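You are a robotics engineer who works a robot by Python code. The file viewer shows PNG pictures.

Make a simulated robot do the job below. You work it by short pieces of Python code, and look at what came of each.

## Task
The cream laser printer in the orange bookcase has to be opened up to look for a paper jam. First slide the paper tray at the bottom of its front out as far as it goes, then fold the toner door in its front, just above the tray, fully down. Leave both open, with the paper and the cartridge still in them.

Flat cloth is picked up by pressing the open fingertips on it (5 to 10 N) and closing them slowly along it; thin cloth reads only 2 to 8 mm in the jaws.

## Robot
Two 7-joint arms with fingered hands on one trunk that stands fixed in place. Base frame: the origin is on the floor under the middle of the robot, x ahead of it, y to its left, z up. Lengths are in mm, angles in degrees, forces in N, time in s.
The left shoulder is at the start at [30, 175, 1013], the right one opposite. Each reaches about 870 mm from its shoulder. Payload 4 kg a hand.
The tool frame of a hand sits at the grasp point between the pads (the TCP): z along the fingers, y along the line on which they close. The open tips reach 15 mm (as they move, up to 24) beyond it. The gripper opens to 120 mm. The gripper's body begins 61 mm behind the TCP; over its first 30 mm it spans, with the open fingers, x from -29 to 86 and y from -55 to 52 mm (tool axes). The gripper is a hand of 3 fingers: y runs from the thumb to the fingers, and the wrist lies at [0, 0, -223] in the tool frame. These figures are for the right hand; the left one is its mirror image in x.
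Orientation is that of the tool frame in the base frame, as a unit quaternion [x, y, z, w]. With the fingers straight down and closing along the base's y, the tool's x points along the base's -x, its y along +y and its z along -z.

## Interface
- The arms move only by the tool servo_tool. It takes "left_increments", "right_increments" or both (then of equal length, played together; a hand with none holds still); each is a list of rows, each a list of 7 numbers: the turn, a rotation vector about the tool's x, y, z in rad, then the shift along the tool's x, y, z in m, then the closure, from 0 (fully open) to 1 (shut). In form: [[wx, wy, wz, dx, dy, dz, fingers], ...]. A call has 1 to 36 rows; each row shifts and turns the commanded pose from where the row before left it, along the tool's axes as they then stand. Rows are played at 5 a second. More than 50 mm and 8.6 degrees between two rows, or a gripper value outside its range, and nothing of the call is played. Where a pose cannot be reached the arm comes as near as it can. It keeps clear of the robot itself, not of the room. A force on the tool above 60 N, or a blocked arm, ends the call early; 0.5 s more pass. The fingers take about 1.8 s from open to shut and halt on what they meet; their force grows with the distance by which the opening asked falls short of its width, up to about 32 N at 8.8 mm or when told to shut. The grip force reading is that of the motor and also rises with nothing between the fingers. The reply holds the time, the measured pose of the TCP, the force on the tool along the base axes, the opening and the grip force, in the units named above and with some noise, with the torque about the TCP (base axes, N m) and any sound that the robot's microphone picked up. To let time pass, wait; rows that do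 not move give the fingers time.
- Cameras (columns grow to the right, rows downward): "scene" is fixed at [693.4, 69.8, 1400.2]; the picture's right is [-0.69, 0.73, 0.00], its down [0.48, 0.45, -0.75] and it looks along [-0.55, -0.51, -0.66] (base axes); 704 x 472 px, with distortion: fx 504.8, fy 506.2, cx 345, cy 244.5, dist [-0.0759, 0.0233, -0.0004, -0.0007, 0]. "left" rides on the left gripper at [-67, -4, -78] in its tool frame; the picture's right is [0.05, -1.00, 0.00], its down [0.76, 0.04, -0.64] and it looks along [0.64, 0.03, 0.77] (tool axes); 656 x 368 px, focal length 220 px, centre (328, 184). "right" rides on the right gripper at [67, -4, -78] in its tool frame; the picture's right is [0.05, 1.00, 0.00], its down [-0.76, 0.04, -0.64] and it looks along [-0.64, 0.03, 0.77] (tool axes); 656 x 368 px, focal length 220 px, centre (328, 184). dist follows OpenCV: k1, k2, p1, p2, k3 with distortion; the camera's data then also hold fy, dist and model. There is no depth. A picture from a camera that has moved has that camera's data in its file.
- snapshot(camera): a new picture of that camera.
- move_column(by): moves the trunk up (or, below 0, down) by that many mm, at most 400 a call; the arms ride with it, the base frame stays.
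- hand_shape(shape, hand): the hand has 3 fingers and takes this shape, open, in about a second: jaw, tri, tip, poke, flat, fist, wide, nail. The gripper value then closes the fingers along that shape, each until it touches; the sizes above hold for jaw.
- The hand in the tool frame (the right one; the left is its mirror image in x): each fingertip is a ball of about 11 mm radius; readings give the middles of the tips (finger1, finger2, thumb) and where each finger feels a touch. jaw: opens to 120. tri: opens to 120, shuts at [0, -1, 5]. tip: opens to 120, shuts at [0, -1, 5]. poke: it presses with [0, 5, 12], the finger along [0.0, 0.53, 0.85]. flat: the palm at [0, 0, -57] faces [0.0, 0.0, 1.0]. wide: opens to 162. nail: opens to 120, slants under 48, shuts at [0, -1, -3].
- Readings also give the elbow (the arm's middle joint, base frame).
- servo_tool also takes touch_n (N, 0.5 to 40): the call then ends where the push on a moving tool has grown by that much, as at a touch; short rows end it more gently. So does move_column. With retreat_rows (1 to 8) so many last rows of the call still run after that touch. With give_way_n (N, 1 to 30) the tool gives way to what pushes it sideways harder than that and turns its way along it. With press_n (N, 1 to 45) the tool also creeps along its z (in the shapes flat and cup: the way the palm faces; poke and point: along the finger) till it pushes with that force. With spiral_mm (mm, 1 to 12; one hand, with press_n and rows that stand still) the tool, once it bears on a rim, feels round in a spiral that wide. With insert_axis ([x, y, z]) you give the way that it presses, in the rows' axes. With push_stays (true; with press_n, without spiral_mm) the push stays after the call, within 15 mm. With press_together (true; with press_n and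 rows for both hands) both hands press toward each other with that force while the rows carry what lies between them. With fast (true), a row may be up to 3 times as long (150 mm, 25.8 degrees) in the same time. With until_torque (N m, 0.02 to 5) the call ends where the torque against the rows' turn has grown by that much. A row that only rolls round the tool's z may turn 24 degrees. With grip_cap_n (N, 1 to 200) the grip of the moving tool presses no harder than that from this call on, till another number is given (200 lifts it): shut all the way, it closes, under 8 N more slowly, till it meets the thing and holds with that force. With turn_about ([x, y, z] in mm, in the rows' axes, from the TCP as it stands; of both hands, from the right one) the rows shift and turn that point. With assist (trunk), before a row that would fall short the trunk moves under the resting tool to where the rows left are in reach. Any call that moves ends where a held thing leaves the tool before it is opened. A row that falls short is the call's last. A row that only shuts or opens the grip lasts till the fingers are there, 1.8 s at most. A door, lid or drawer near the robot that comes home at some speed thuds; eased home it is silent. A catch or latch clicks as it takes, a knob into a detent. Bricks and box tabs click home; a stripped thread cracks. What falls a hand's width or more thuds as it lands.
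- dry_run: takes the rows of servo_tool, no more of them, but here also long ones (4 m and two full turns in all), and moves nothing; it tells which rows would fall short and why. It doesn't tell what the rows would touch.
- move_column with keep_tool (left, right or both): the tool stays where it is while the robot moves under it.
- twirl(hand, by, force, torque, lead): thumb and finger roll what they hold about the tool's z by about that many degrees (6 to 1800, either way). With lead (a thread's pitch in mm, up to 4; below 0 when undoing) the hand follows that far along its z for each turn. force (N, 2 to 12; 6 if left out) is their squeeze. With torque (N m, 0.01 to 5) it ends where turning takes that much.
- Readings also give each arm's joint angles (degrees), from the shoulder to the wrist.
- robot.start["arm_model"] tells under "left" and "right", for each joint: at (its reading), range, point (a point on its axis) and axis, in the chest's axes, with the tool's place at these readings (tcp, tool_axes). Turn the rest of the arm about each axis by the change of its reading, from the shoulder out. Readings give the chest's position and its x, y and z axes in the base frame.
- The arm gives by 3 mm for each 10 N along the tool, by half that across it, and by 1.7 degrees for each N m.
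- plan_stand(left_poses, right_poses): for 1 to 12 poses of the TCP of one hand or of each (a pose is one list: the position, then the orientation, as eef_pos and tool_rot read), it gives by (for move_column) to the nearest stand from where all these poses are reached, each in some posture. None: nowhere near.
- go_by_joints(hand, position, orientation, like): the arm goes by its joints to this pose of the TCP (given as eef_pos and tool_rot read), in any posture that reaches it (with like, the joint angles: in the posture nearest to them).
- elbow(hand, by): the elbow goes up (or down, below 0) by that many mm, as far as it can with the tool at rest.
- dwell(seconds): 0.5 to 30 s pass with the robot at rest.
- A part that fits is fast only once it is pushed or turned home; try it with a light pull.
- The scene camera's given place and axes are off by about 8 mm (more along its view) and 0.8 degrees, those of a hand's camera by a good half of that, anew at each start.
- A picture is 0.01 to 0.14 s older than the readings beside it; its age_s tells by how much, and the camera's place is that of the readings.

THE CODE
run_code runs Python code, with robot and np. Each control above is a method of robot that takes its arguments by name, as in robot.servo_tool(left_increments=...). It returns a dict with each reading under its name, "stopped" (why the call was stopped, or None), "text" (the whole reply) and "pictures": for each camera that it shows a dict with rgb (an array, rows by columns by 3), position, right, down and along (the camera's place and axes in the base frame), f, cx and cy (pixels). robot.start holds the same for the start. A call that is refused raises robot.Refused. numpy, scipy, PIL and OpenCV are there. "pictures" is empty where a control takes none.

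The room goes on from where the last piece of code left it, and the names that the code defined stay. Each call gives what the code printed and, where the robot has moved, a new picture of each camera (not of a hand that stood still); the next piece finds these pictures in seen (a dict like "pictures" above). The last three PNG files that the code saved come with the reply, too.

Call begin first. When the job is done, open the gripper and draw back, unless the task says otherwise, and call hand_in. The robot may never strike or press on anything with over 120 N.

Request:
begin()

```text
The code runs in /workdir/runs/start0.
time: 0.0
left_eef_pos: [446.0, -42.2, 930.6]
left_tool_rot: [-0.001, 1.0, 0.0, 0.0]
left_force: [0.5, 0.0, 0.0]
left_moment: [-0.04, -0.02, -0.01]
left_gripper_width: 120.0
left_grasp_force: 0.1
left_shape: jaw
left_fingertips: [[-15.5, 71.0, 4.8], [14.6, 70.1, 5.3], [0.2, -72.1, 3.1]]
left_joint angles: [-43.1, 39.6, -16.9, 94.2, -8.1, 57.7, 124.0]
left_elbow: [209.7, 109.2, 1286.8]
right_eef_pos: [37.3, -563.1, 864.8]
right_tool_rot: [0.0, 1.0, -0.001, 0.0]
right_force: [0.5, -0.2, 0.0]
right_moment: [-0.02, 0.02, -0.01]
right_gripper_width: 119.9
right_grasp_force: 0.0
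right_shape: jaw
right_fingertips: [[15.6, 70.3, 5.3], [-15.0, 69.8, 4.6], [-0.5, -71.9, 3.1]]
right_joint angles: [-17.5, -26.5, -89.0, 117.6, -43.0, 49.5, -141.0]
right_elbow: [-102.6, -351.7, 1267.5]
trunk travel left (down, up): [-75.0, 465.0]
chest position: [1.0, 0.0, 1012.8]
chest axes: [[1.0, 0.0002, -0.0002], [-0.0002, 1.0, 0.0001], [0.0002, -0.0001, 1.0]]
at 0 s; pictures: scene, right, left
```

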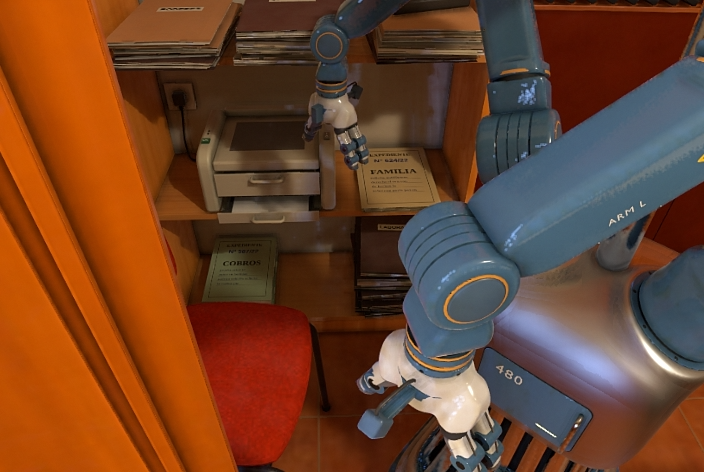

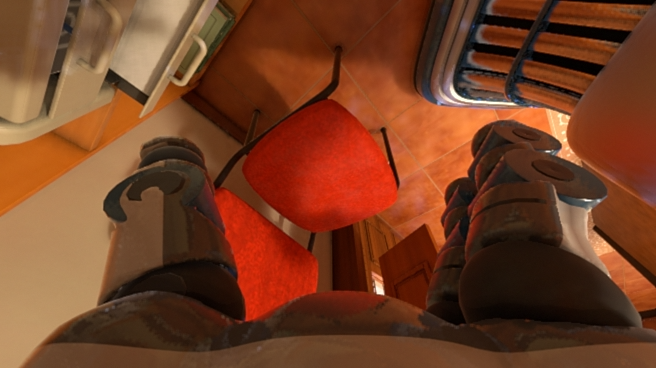

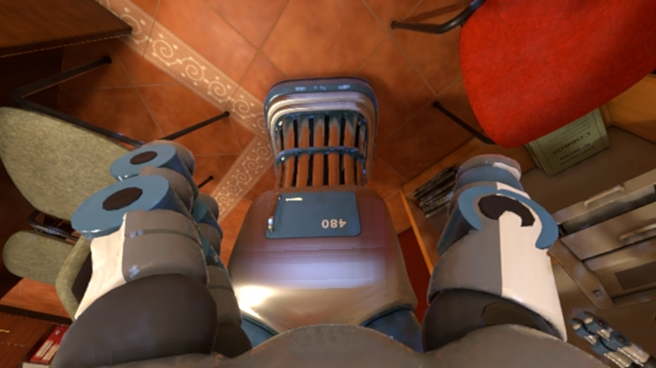

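```python
import numpy as np, cv2, json
from PIL import Image
from scipy.spatial.transform import Rotation as R
S=robot.start
print(S.keys())
for k,p in S['pictures'].items():
    print(k,{a:(b if a!='rgb' else b.shape) for a,b in p.items()})
print(S['arm_model'])
im=S['pictures']['scene']['rgb']
Image.fromarray(im[80:260,160:400]).resize((1440,1080),Image.BICUBIC).save('a.png')
im=S['pictures']['right']['rgb']
Image.fromarray(im[0:200,0:300]).resize((1350,900),Image.BICUBIC).save('b.png')
```

```text
dict_keys(['stopped', 'text', 'time', 'left_eef_pos', 'left_tool_rot', 'left_force', 'left_moment', 'left_gripper_width', 'left_grasp_force', 'left_shape', 'left_fingertips', 'left_joint angles', 'left_elbow', 'right_eef_pos', 'right_tool_rot', 'right_force', 'right_moment', 'right_gripper_width', 'right_grasp_force', 'right_shape', 'right_fingertips', 'right_joint angles', 'right_elbow', 'trunk travel left (down, up)', 'chest position', 'chest axes', 'pictures', 'arm_model'])
scene {'position': array([ 693.4,   69.8, 1400.2]), 'right': array([-0.6862,  0.7274,  0.    ]), 'down': array([ 0.4812,  0.454 , -0.7499]), 'along': array([-0.5455, -0.5146, -0.6616]), 'f': 504.8, 'cx': 345.0, 'cy': 244.5, 'fy': 506.2, 'dist': array([-0.0759,  0.0233, -0.0004, -0.0007,  0.    ]), 'model': 'radial', 'age_s': 0.09, 'rgb': (472, 704, 3)}
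right {'position': array([ -28.1, -565.8,  942.6]), 'right': array([-0.0552,  0.9985, -0.0014]), 'down': array([0.7645, 0.0431, 0.6432]), 'along': array([ 0.6423,  0.0344, -0.7657]), 'f': 219.7, 'cx': 328.0, 'cy': 184.0, 'age_s': 0.108, 'rgb': (368, 656, 3)}
left {'position': array([ 512.4,  -45. , 1008.6]), 'right': array([-0.0544, -0.9986,  0.0016]), 'down': array([-0.7643,  0.0427,  0.6434]), 'along': array([-0.6425,  0.0338, -0.7655]), 'f': 219.7, 'cx': 328.0, 'cy': 184.0, 'age_s': 0.076, 'rgb': (368, 656, 3)}
{'left': {'at': [-43.11, 39.55, -16.85, 94.17, -8.06, 57.68, 123.97], 'range': [[-129.0, 129.0], [-84.0, 118.0], [-147.0, 147.0], [2.0, 147.0], [-164.0, 164.0], [-115.0, 115.0], [-172.0, 172.0]], 'point': [[29.8, 120.2, -150.1], [29.8, 175.1, 0.2], [76.2, 160.6, 87.4], [211.0, 109.6, 273.9], [298.5, 56.7, 251.6], [445.0, -41.9, 140.0], [445.1, -41.9, 70.0]], 'axis': [[-0.0002, 0.343, 0.9394], [0.6835, 0.6858, -0.2502], [-0.4647, 0.1444, -0.8736], [0.4909, 0.8631, -0.1185], [-0.7012, 0.4722, 0.5342], [0.5586, 0.8294, 0.0001], [-0.0004, 0.0002, 1.0]], 'slides': [False, False, False, False, False, False, False], 'tcp': [445.1, -42.0, -82.6], 'tool_axes': [[-1.0, -0.0002, -0.0004], [-0.0002, 1.0, -0.0002], [0.0004, -0.0002, -1.0]]}, 'right': {'at': [-17.51, -26.54, -88.96, 117.57, -43.0, 49.48, -141.02], 'range': [[-129.0, 129.0], [-84.0, 118.0], [-147.0, 147.0], [2.0, 147.0], [-164.0, 164.0], [-115.0, 115.0], [-172.0, 172.0]], 'point': [[29.8, -120.1, -150.1], [29.8, -174.9, 0.2], [-12.7, -218.2, 79.5], [-100.7, -351.2, 253.1], [-62.0, -438.1, 209.3], [37.8, -561.8, 73.8], [37.8, -561.9, 3.8]], 'axis': [[0.0002, 0.3429, -0.9394], [-0.3009, 0.8959, 0.3269], [-0.4263, -0.433, 0.7942], [0.8474, 0.116, 0.5181], [0.4778, -0.592, -0.649], [0.7777, 0.6287, -0.001], [-0.0001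, -0.0014, -1.0]], 'slides': [False, False, False, False, False, False, False], 'tcp': [37.8, -562.1, -148.8], 'tool_axes': [[-1.0, 0.0005, 0.0001], [0.0005, 1.0, -0.0014], [-0.0001, -0.0014, -1.0]]}}
at 0 s; pictures: a.png, b.png
```

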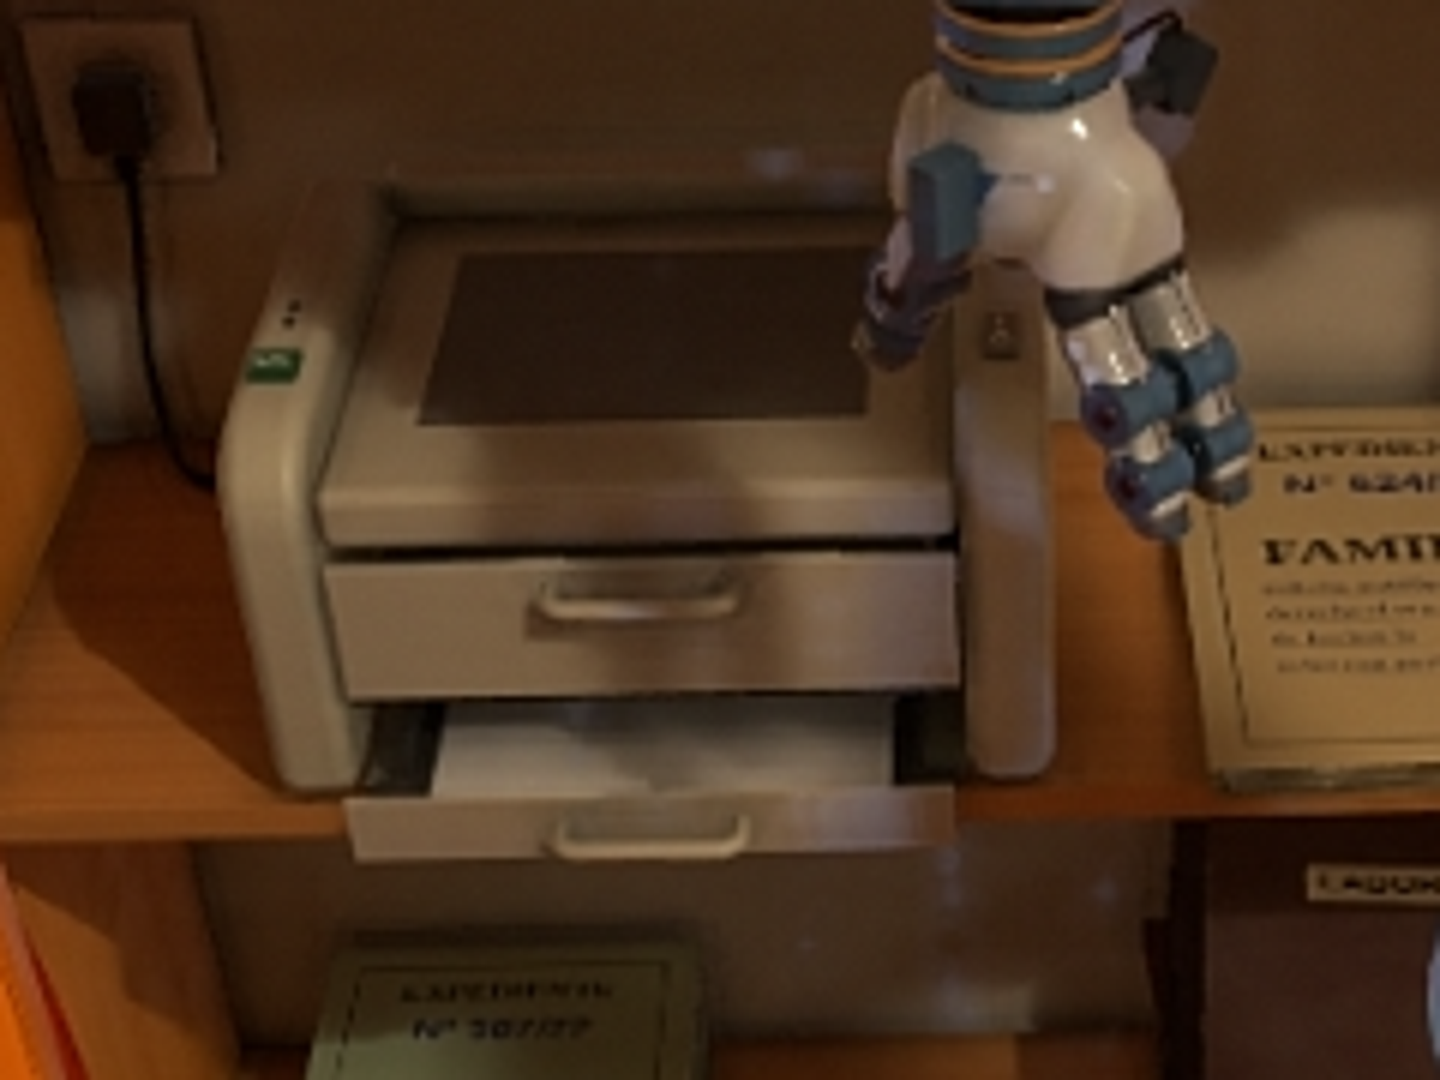

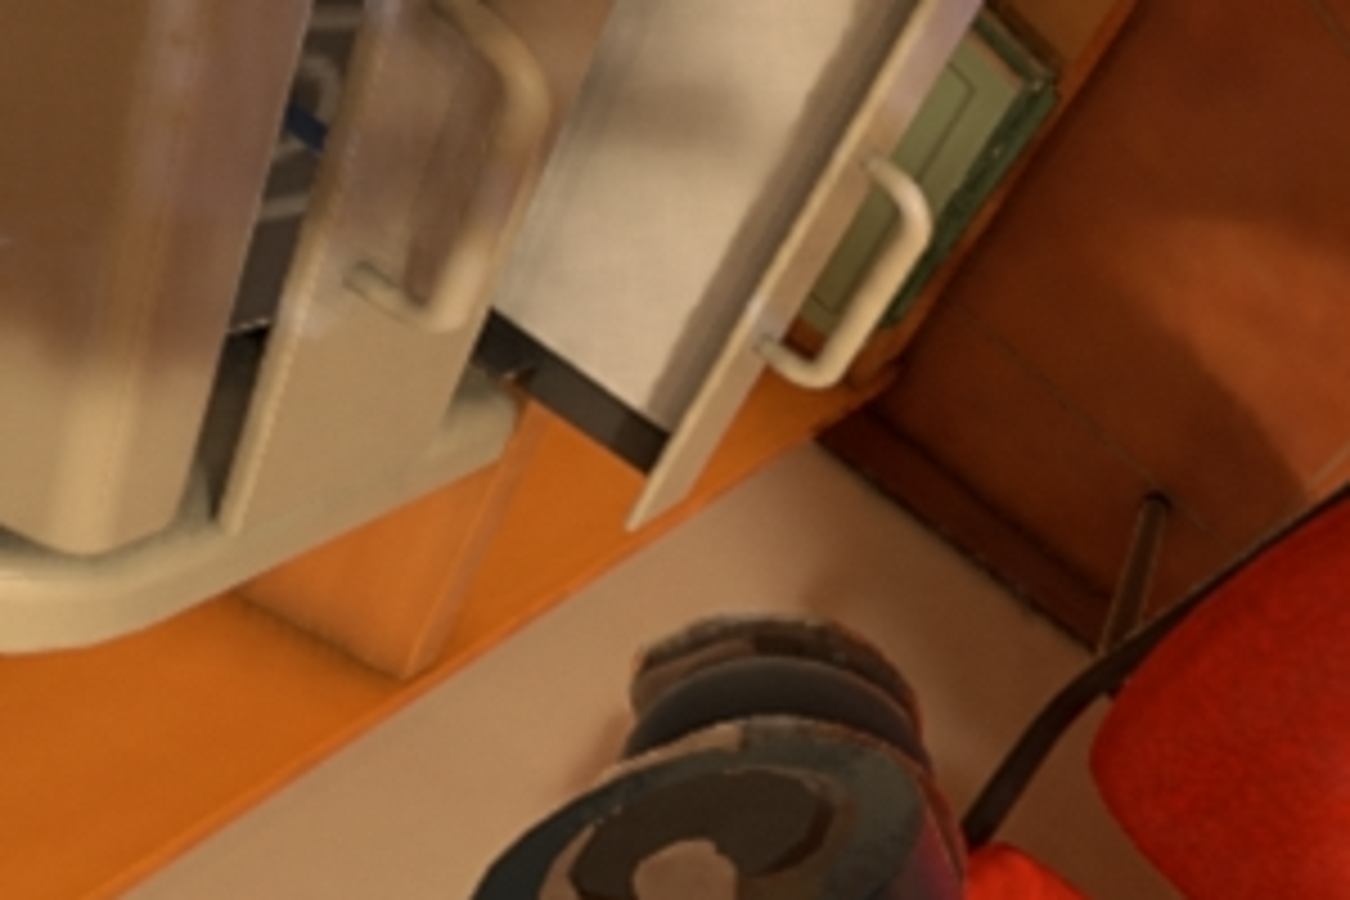

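```python
def ray(p,u,v):
    f=p['f'];fy=p.get('fy',f)
    if 'dist' in p:
        K=np.array([[f,0,p['cx']],[0,fy,p['cy']],[0,0,1.]])
        x,y=cv2.undistortPoints(np.array([[[u,v]]],float),K,np.array(p['dist']))[0,0]
    else: x,y=(u-p['cx'])/f,(v-p['cy'])/fy
    d=np.array(p['right'])*x+np.array(p['down'])*y+np.array(p['along'])
    return np.array(p['position'],float),d/np.linalg.norm(d)
def proj(p,P):
    P=np.atleast_2d(P)-np.array(p['position'])
    c=np.c_[P@p['right'],P@p['down'],P@p['along']]
    x,y=c[:,0]/c[:,2],c[:,1]/c[:,2]
    if 'dist' in p:
        k1,k2,p1,p2,k3=p['dist'];r2=x*x+y*y;s=1+k1*r2+k2*r2*r2
        x,y=x*s+2*p1*x*y+p2*(r2+2*x*x),y*s+p1*(r2+2*y*y)+2*p2*x*y
    return np.c_[x*p['f']+p['cx'],y*p.get('fy',p['f'])+p['cy']]
def tri(*rays):
    A=np.zeros((3,3));b=np.zeros(3)
    for o,d in rays:
        M=np.eye(3)-np.outer(d,d);A+=M;b+=M@o
    P=np.linalg.solve(A,b)
    return P,[round(float(np.linalg.norm(np.cross(P-o,d))),1) for o,d in rays]
def zz(X,Y,x0,y0,s): return x0+(X+.5)/s-.5,y0+(Y+.5)/s-.5
def onz(r,z): o,d=r; return o+d*(z-o[2])/d[2]
np.set_printoptions(precision=1,suppress=True)
sc=S['pictures']['scene'];rc=S['pictures']['right']
pts={'trayTL':((345,800),(632,528)),'trayBL':((357,862),(690,495)),'doorTL':((325,565),(228,532)),'thL':((560,822),(765,347)),'thR':((742,818),(872,165)),'dhL':((545,585),(355,275)),'tbarL':((565,850),(820,375)),'tbarR':((738,847),(922,215)),'dbarL':((548,610),(445,315)),'dbarR':((730,605),(535,95))}
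for k,(a,b) in pts.items():
    print(k,*tri(ray(sc,*zz(*a,160,80,6)),ray(rc,*zz(*b,0,0,4.5))))
im=S['pictures']['left']['rgb']
Image.fromarray(im[100:368,400:656]).resize((1024,1072),Image.BICUBIC).save('b.png')
Image.fromarray(sc['rgb']).resize((1408,944),Image.BICUBIC).save('a.png')
```

```text
trayTL [ 153.7 -900.8  569.5] [9.0, 9.0]
trayBL [ 154.2 -899.5  535. ] [9.5, 9.5]
doorTL [ 118.1 -945.5  657.6] [6.4, 6.4]
thL [  87.3 -830.1  557.2] [10.5, 10.5]
thR [  29.2 -770.9  559.5] [11.0, 11.0]
dhL [  48.4 -877.4  642.6] [8.6, 8.6]
tbarL [  96.8 -814.7  555.4] [10.6, 10.6]
tbarR [  42.7 -759.1  557.8] [10.5, 10.5]
dbarL [  58.4 -861.7  640.9] [9.6, 9.6]
dbarR [   4.9 -801.1  647.5] [8.1, 8.1]
at 0 s; pictures: b.png, a.png
```

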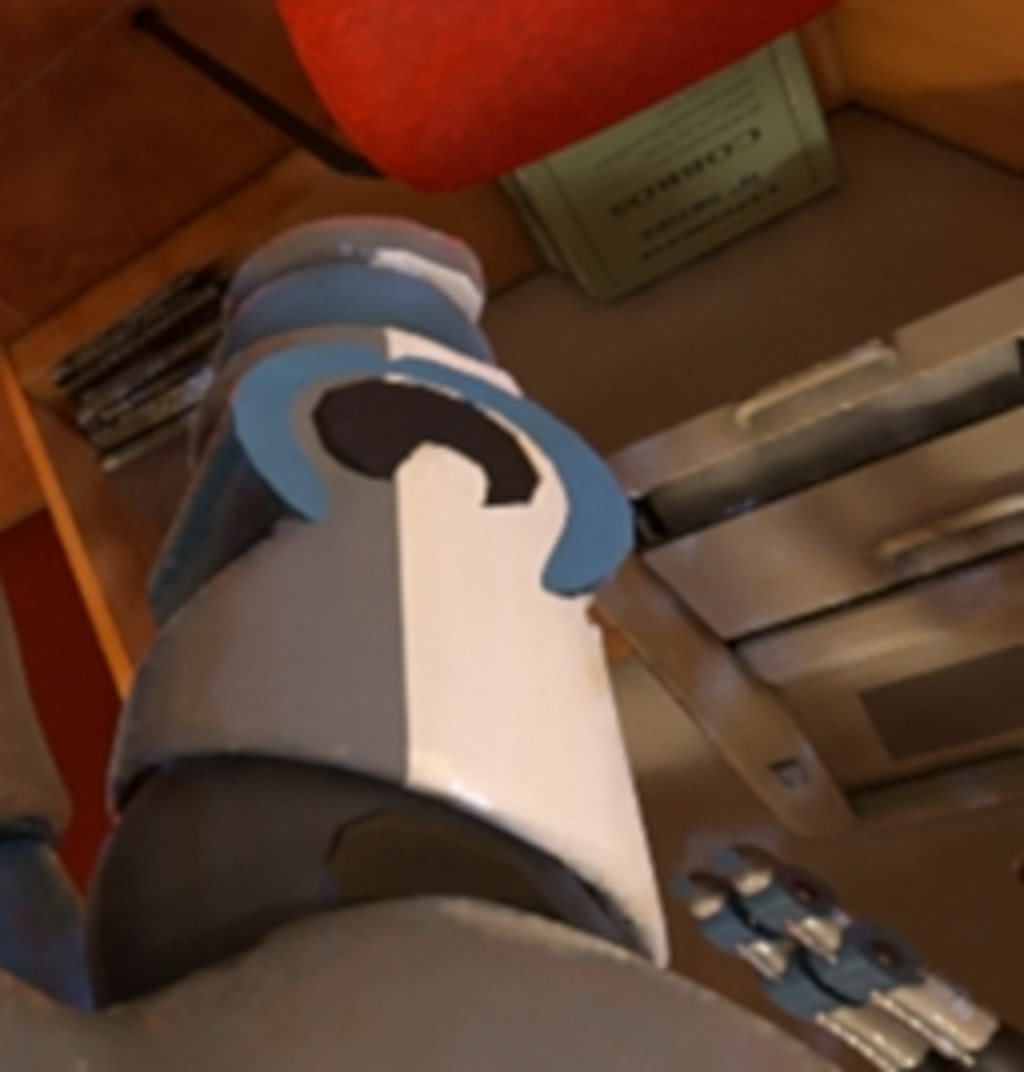

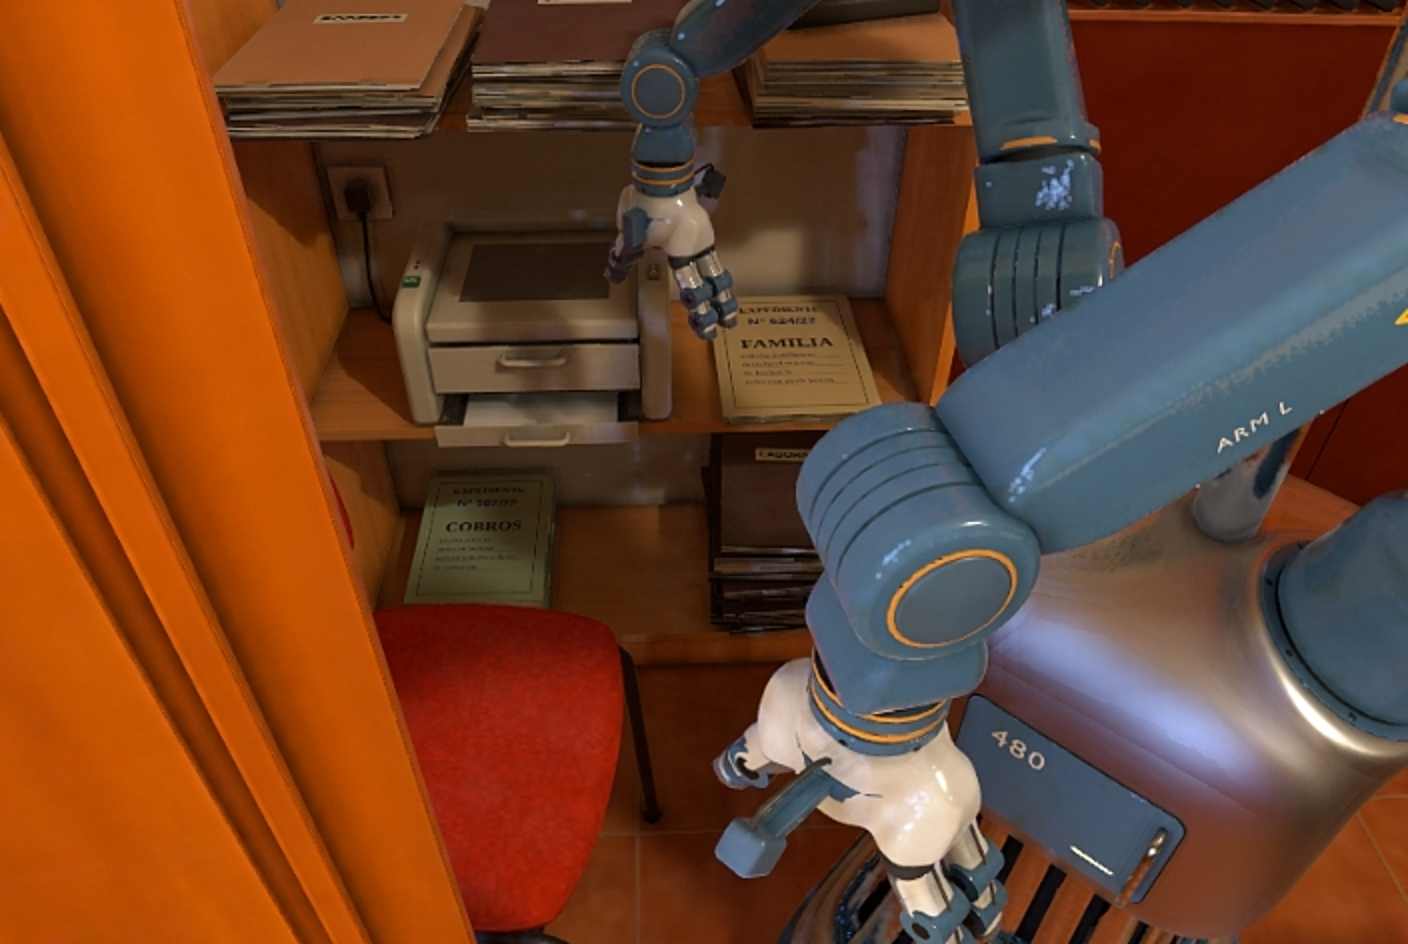

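```python
last=dict(S)
def upd(r):
    global last
    last={**last,**{k:v for k,v in r.items() if k!='pictures'}}
    return r
def pose(h='right'):
    return np.array(last[h+'_eef_pos'],float),R.from_quat(last[h+'_tool_rot'])
def rows_to(P,Rt,g,h='right',step=30,astep=6,start=None,n=None):
    p0,R0=start if start is not None else pose(h)
    P=np.array(P,float)
    rv=(R0.inv()*Rt).as_rotvec()
    if n is None: n=max(1,int(np.ceil(max(np.linalg.norm(P-p0)/step,np.degrees(np.linalg.norm(rv))/astep))))
    out=[];Rc=R0
    for i in range(n):
        d=Rc.inv().apply((P-p0)/n)/1000
        out.append([*map(float,rv/n),*map(float,d),float(g)])
        Rc=Rc*R.from_rotvec(rv/n)
    return out
def show(r,h='right'):
    print('t',r.get('time'),'stopped:',r['stopped'])
    for k in ['eef_pos','tool_rot','force','moment','gripper_width','grasp_force','joint angles','elbow']:
        print('  ',k,r.get(h+'_'+k))
def FK(q,h='right',chest=None):
    m=S['arm_model'][h]
    pts=[np.array(p,float) for p in m['point']]+[np.array(m['tcp'],float)]
    ax=[np.array(a)/np.linalg.norm(a) for a in m['axis']]
    T=np.array(m['tool_axes']).T
    for i in range(7):
        Q=R.from_rotvec(ax[i]*np.radians(q[i]-m['at'][i]))
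        for j in range(i+1,8):
            pts[j]=pts[i]+Q.apply(pts[j]-pts[i])
            if j<7: ax[j]=Q.apply(ax[j])
        T=Q.as_matrix()@T
    c=np.array(chest if chest is not None else last['chest position'])
    return np.array(pts)+c,T
ang=np.radians(44.5)
n=np.array([np.cos(ang),np.sin(ang),0]);t=np.array([-n[1],n[0],0]);up=np.array([0,0,1.])
def ori(pitch,thumb_up=False):
    a=np.radians(pitch)
    z=-n*np.cos(a)-up*np.sin(a)
    x=t if thumb_up else -t
    return R.from_matrix(np.c_[x,np.cross(z,x),z])
H=np.array([70,-787,556.])
for tu in [False,True]:
  for pitch in [0,20,40]:
    Rt=ori(pitch,tu)
    poses=[[*map(float,H+n*d),*map(float,Rt.as_quat())] for d in (0,80,160)]
    print(tu,pitch,robot.plan_stand(right_poses=poses)['text'])
for tu in [False,True]:
    print(robot.dry_run(right_increments=rows_to(H+n*150+up*150,ori(30,tu),0))['text'])
# surroundings
for nm,uv,z in [('chair corner',(305,310),460),('chair',(190,305),460),('chair',(280,455),460),('shelfL',(160,219),525),('shelfR',(465,212),525)]:
    print(nm,onz(ray(sc,*uv),z))
```

```text
False 0 by: None
False 20 by: None
False 40 by: 0.0
True 0 by: None
True 20 by: None
True 40 by: 0.0
right hand would fall short: row 15, 16, 17, 18, 19, 20, 21, 22, 23, 24 (row 15: joint 7 at its end (1 is at the shoulder); short by 11.0 mm and 6.0 degrees; another posture of the arm reaches the last pose; with assist the robot looks for a place from which the rows are in reach)
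right fingertips at the last pose, as now bent (base frame): [[160.0, -719.0, 764.0], [139.0, -698.0, 764.0], [201.0, -658.0, 642.0]]
every row is in reach
right fingertips at the last pose, as now bent (base frame): [[189.0, -649.0, 642.0], [210.0, -670.0, 642.0], [150.0, -708.0, 766.0]]
chair corner [ 162.3 -566.4  460. ]
chair [ 349.3 -786.6  460. ]
chair [ 450.2 -332.   460. ]
shelfL [  249.7 -1062.6   525. ]
shelfR [-363.4 -458.4  525. ]
at 0 s; pictures: scene
```

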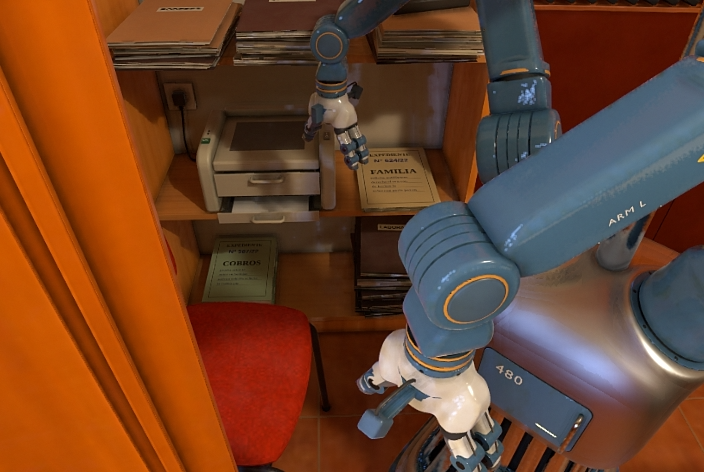

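```python
from scipy.optimize import least_squares
m=S['arm_model']['right'];lo,hi=np.array(m['range']).T
P_=np.array(m['point']);print(np.linalg.norm(P_[3]-P_[1]),np.linalg.norm(P_[5]-P_[3]))
def IK(P,Rt,q0,chest=None,w=0.02):
    q0=np.clip(q0,lo+1,hi-1)
    def f(q):
        pts,T=FK(q,'right',chest)
        return np.r_[pts[-1]-P,np.degrees((R.from_matrix(T).inv()*Rt).as_rotvec())*4,w*(q-q0)]
    s=least_squares(f,q0,bounds=(lo,hi))
    return s.x,np.linalg.norm(s.fun[:3]),np.linalg.norm(s.fun[3:6])/4
q0=np.array(S['right_joint angles'])
for cz in [1013,940]:
  for pitch in [10,20,25,30,40]:
    for d in [0,160]:
        q,e,ea=IK(H+n*d,ori(pitch,True),q0,[1,0,cz])
        print(cz,pitch,d,q,round(e,1),round(ea,1),FK(q,'right',[1,0,cz])[0][3])
for pitch in [25,30,35]:
    Rt=ori(pitch,True)
    for d in (0,80,160):
        print(pitch,d,robot.plan_stand(right_poses=[[*map(float,H+n*d),*map(float,Rt.as_quat())]])['text'])
```

```text
334.76909952981026 309.3268497883751
1013 10 0 [ -91.9  -84.  -147.    59.8 -141.2   81.4  -33.8] 38.4 8.5 [  61.4 -489.7  903.5]
1013 10 160 [-103.9  -84.  -147.    70.4 -131.5   97.1  -25.9] 38.3 9.1 [ 130.3 -476.8  908.2]
1013 20 0 [ -92.6  -84.  -147.    56.4 -135.6   75.1  -36.6] 21.5 4.5 [  65.6 -489.3  903.6]
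1013 20 160 [-104.3  -84.  -147.    68.1 -127.8   91.4  -27. ] 19.7 4.6 [ 132.5 -476.1  908.4]
1013 25 0 [ -93.   -84.  -147.    54.3 -132.2   71.8  -38.8] 13.3 2.7 [  67.7 -489.1  903.7]
1013 25 160 [-104.5  -84.  -147.    66.7 -125.7   88.3  -28. ] 10.6 2.4 [ 133.6 -475.8  908.5]
1013 30 0 [ -93.4  -84.  -147.    51.9 -128.1   68.3  -41.8] 5.5 1.1 [  69.8 -488.9  903.8]
1013 30 160 [-104.7  -84.  -147.    65.  -123.3   85.2  -29.4] 1.5 0.3 [ 134.6 -475.5  908.7]
1013 40 0 [ -88.1  -84.  -135.7   52.5 -127.8   65.5  -51.1] 0.0 0.0 [  44.5 -492.2  907.2]
1013 40 160 [ -95.7  -84.  -133.4   70.3 -128.7   84.1  -35.6] 0.0 0.0 [  89.6 -487.8  909.9]
940 10 0 [ -95.1  -84.  -147.    54.4 -140.4   87.4  -37.4] 2.5 0.6 [  80.1 -487.6  831.2]
940 10 160 [-107.   -84.  -147.    66.5 -131.2  104.9  -28.7] 2.6 0.6 [ 147.2 -471.4  837.2]
940 20 0 [ -89.1  -81.6 -136.6   60.6 -141.6   84.8  -42.4] 0.0 0.0 [  50.5 -496.   847.5]
940 20 160 [-100.6  -82.  -137.3   72.8 -133.8  102.7  -31.8] 0.0 0.0 [ 116.3 -485.3  848.4]
940 25 0 [ -86.9  -79.7 -133.9   63.4 -139.3   82.4  -44.4] 0.0 0.0 [  38.4 -499.5  858.8]
940 25 160 [ -98.3  -80.1 -134.8   76.1 -132.2  100.   -32.4] 0.0 0.0 [ 104.1 -491.4  859.3]
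940 30 0 [ -84.8  -78.  -131.5   65.6 -136.5   79.7  -46.5] 0.0 0.0 [  27.4 -502.1  869.4]
940 30 160 [ -96.   -78.2 -132.5   78.8 -130.3   97.   -33.3] 0.0 0.0 [  91.8 -496.4  869.8]
940 40 0 [ -81.3  -75.  -128.1   67.8 -128.7   73.4  -51.9] 0.0 0.0 [   9.1 -505.   888.8]
940 40 160 [ -91.5  -74.9 -128.5   82.9 -125.5   90.2  -35.9] 0.0 0.0 [  67.5 -503.8  889.6]
25 0 by: None
25 80 by: 0.0
25 160 by: 0.0
30 0 by: None
30 80 by: 0.0
30 160 by: 0.0
35 0 by: 0.0
35 80 by: 0.0
35 160 by: 0.0
at 0 s; pictures: scene
```

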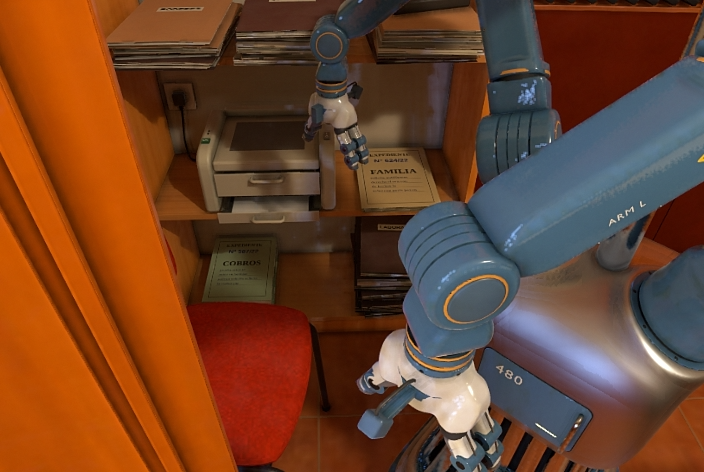

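```python
lc=S['pictures']['left']
def L(P): P=np.array(P); return np.array([(P-H)@n,(P-H)@t,P[2]])
for nm,a,b in [('back edge',(172,258),(220,192)),('seat corner',(305,312),(330,100)),('leg foot',(326,408),(338,48))]:
    P,e=tri(ray(sc,*a),ray(rc,*b));print(nm,P,e,L(P))
for uv in [(220,192),(318,258),(318,290),(243,318)]:
    for z in (600,700,800): print(uv,z,onz(ray(rc,*uv),z),L(onz(ray(rc,*uv),z)))
for uv in [(243,170),(330,100),(397,190),(315,232)]:
    print('seat',uv,onz(ray(rc,*uv),460),L(onz(ray(rc,*uv),460)))
Image.fromarray(rc['rgb']).resize((1312,736),Image.BICUBIC).save('a.png')
```

```text
back edge [ 336.2 -814.3  574.1] [20.2, 20.2] [ 170.7 -206.   574.1]
seat corner [ 152.  -561.6  444.2] [11.8, 11.8] [216.4 103.3 444.2]
leg foot [ 118.4 -533.3  -11.7] [14.9, 14.9] [212.4 147.  -11.7]
(220, 192) 600 [ 294.  -775.9  600. ] [ 167.5 -149.1  600. ]
(220, 192) 700 [ 200.  -714.6  700. ] [143.5 -39.5 700. ]
(220, 192) 800 [ 106.  -653.3  800. ] [119.4  70.2 800. ]
(318, 258) 600 [ 535.  -563.6  600. ] [ 488.2 -166.6  600. ]
(318, 258) 700 [ 370.6 -564.3  700. ] [370.5 -51.9 700. ]
(318, 258) 800 [ 206.3 -564.9  800. ] [252.9  62.9 800. ]
(318, 290) 600 [ 734.6 -558.5  600. ] [ 634.2 -302.9  600. ]
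(318, 290) 700 [ 512.  -560.6  700. ] [ 473.9 -148.3  700. ]
(318, 290) 800 [ 289.4 -562.7  800. ] [313.6   6.2 800. ]
(243, 318) 600 [1010.2 -865.   600. ] [ 615.9 -714.6  600. ]
(243, 318) 700 [ 707.1 -777.7  700. ] [ 461.  -439.9  700. ]
(243, 318) 800 [ 404.  -690.3  800. ] [ 306.  -165.2  800. ]
seat (243, 170) [ 340.  -778.1  460. ] [ 198.8 -182.9  460. ]
seat (330, 100) [ 138.6 -552.9  460. ] [213.  118.9 460. ]
seat (397, 190) [ 388.3 -340.7  460. ] [539.8  95.3 460. ]
seat (315, 232) [ 599.3 -577.6  460. ] [ 524.3 -221.6  460. ]
at 0 s; pictures: a.png
```

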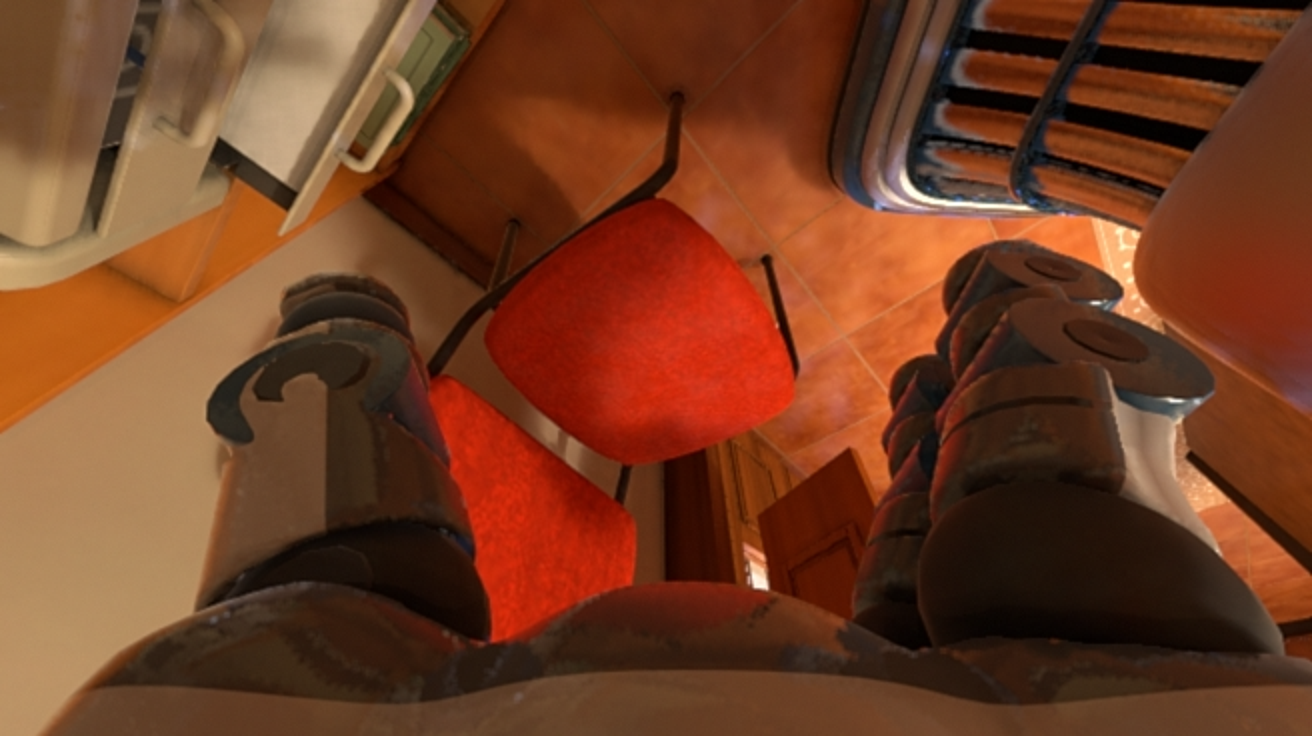

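```python
r=upd(robot.move_column(by=-65));show(r);print(r['chest position'])
rows=rows_to(H+n*130+up*150,ori(35,True),0)
d=robot.dry_run(right_increments=rows);print(d['text'])
if 'every row' in d['text']:
    r=upd(robot.servo_tool(right_increments=rows));show(r);print(r['chest position'])
```

```text
t 1.4 stopped: None
   eef_pos [39.3, -562.1, 799.8]
   tool_rot [0.0, 1.0, -0.001, -0.001]
   force [-0.7, 0.2, -1.0]
   moment [-0.01, -0.01, 0.01]
   gripper_width 119.9
   grasp_force 0.0
   joint angles [-18.1, -26.7, -89.5, 117.6, -43.4, 49.3, -140.6]
   elbow [-101.2, -354.3, 1203.3]
[0.3, -0.6, 950.3]
every row is in reach
right fingertips at the last pose, as now bent (base frame): [[177.0, -660.0, 645.0], [198.0, -681.0, 645.0], [130.0, -727.0, 763.0]]
t 4.2 stopped: None
   eef_pos [160.8, -696.0, 705.8]
   tool_rot [0.346, 0.817, -0.426, -0.177]
   force [-0.4, -0.2, 0.4]
   moment [0.01, -0.01, -0.02]
   gripper_width 119.9
   grasp_force 0.0
   joint angles [-89.2, -53.7, -129.4, 94.9, -113.4, 91.4, -37.4]
   elbow [55.6, -499.7, 1019.7]
[-0.0, -1.1, 948.7]
at 4 s; pictures: scene, right, left
```

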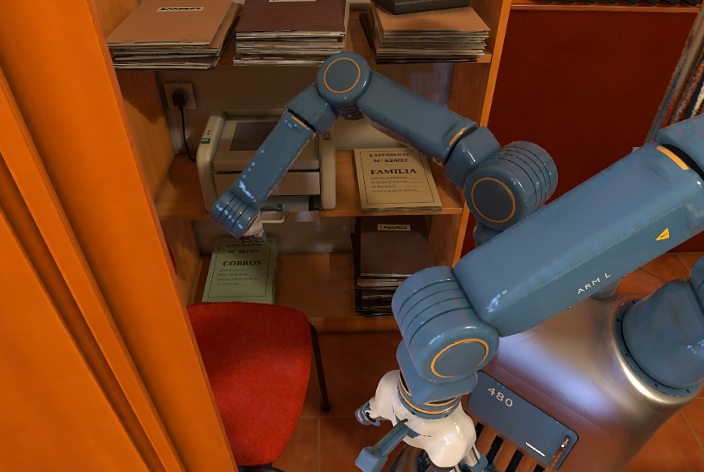

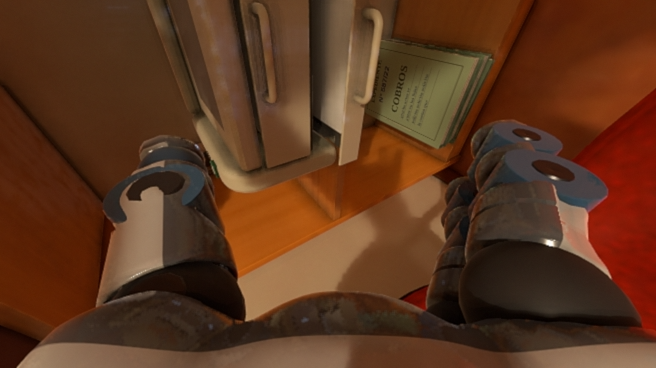

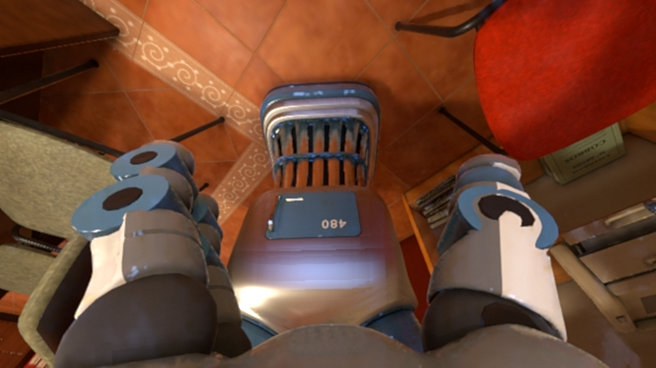

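```python
def go(P,Rt,g=0,h='right',step=30,astep=6,nn=None,check=True,**kw):
    rows=rows_to(P,Rt,g,h,step,astep,n=nn)
    if check:
        d=robot.dry_run(**{h+'_increments':rows})
        if 'every row' not in d['text']:
            print('NOT MOVED',d['text']);return None
    r=upd(robot.servo_tool(**{h+'_increments':rows},**kw))
    return r
def snap(c='right'):
    r=upd(robot.snapshot(camera=c));return r['pictures'][c]
V={}
V[0]=rc
V[1]=snap()
r=go(H+n*110+up*140+t*90,ori(35,True));show(r)
robot.dwell(seconds=0.5);V[2]=snap()
r=go(H+n*110+up*50+t*60,ori(30,True));show(r)
robot.dwell(seconds=0.5);V[3]=snap()
def crop(p,x0,y0,x1,y1,s,name):
    Image.fromarray(p['rgb'][y0:y1,x0:x1]).resize((int((x1-x0)*s),int((y1-y0)*s)),Image.BICUBIC).save(name)
for i in (1,2,3): crop(V[i],150,0,450,220,5,f'v{i}.png')
```

```text
t 5.3 stopped: None
   eef_pos [85.4, -644.9, 694.8]
   tool_rot [0.342, 0.818, -0.426, -0.18]
   force [0.3, 0.5, 0.2]
   moment [-0.02, -0.02, -0.02]
   gripper_width 119.9
   grasp_force 0.1
   joint angles [-78.5, -48.8, -129.7, 114.2, -116.6, 89.6, -26.4]
   elbow [2.0, -495.1, 1046.3]
t 7.0 stopped: None
   eef_pos [107.0, -668.1, 607.5]
   tool_rot [0.331, 0.801, -0.46, -0.194]
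   force [0.6, -0.4, -0.2]
   moment [-0.02, -0.01, -0.01]
   gripper_width 119.9
   grasp_force 0.0
   joint angles [-86.5, -65.7, -136.1, 97.7, -126.8, 94.2, -26.9]
   elbow [36.7, -509.9, 947.4]
at 8 s; pictures: scene, right, v1.png, v2.png, v3.png
```

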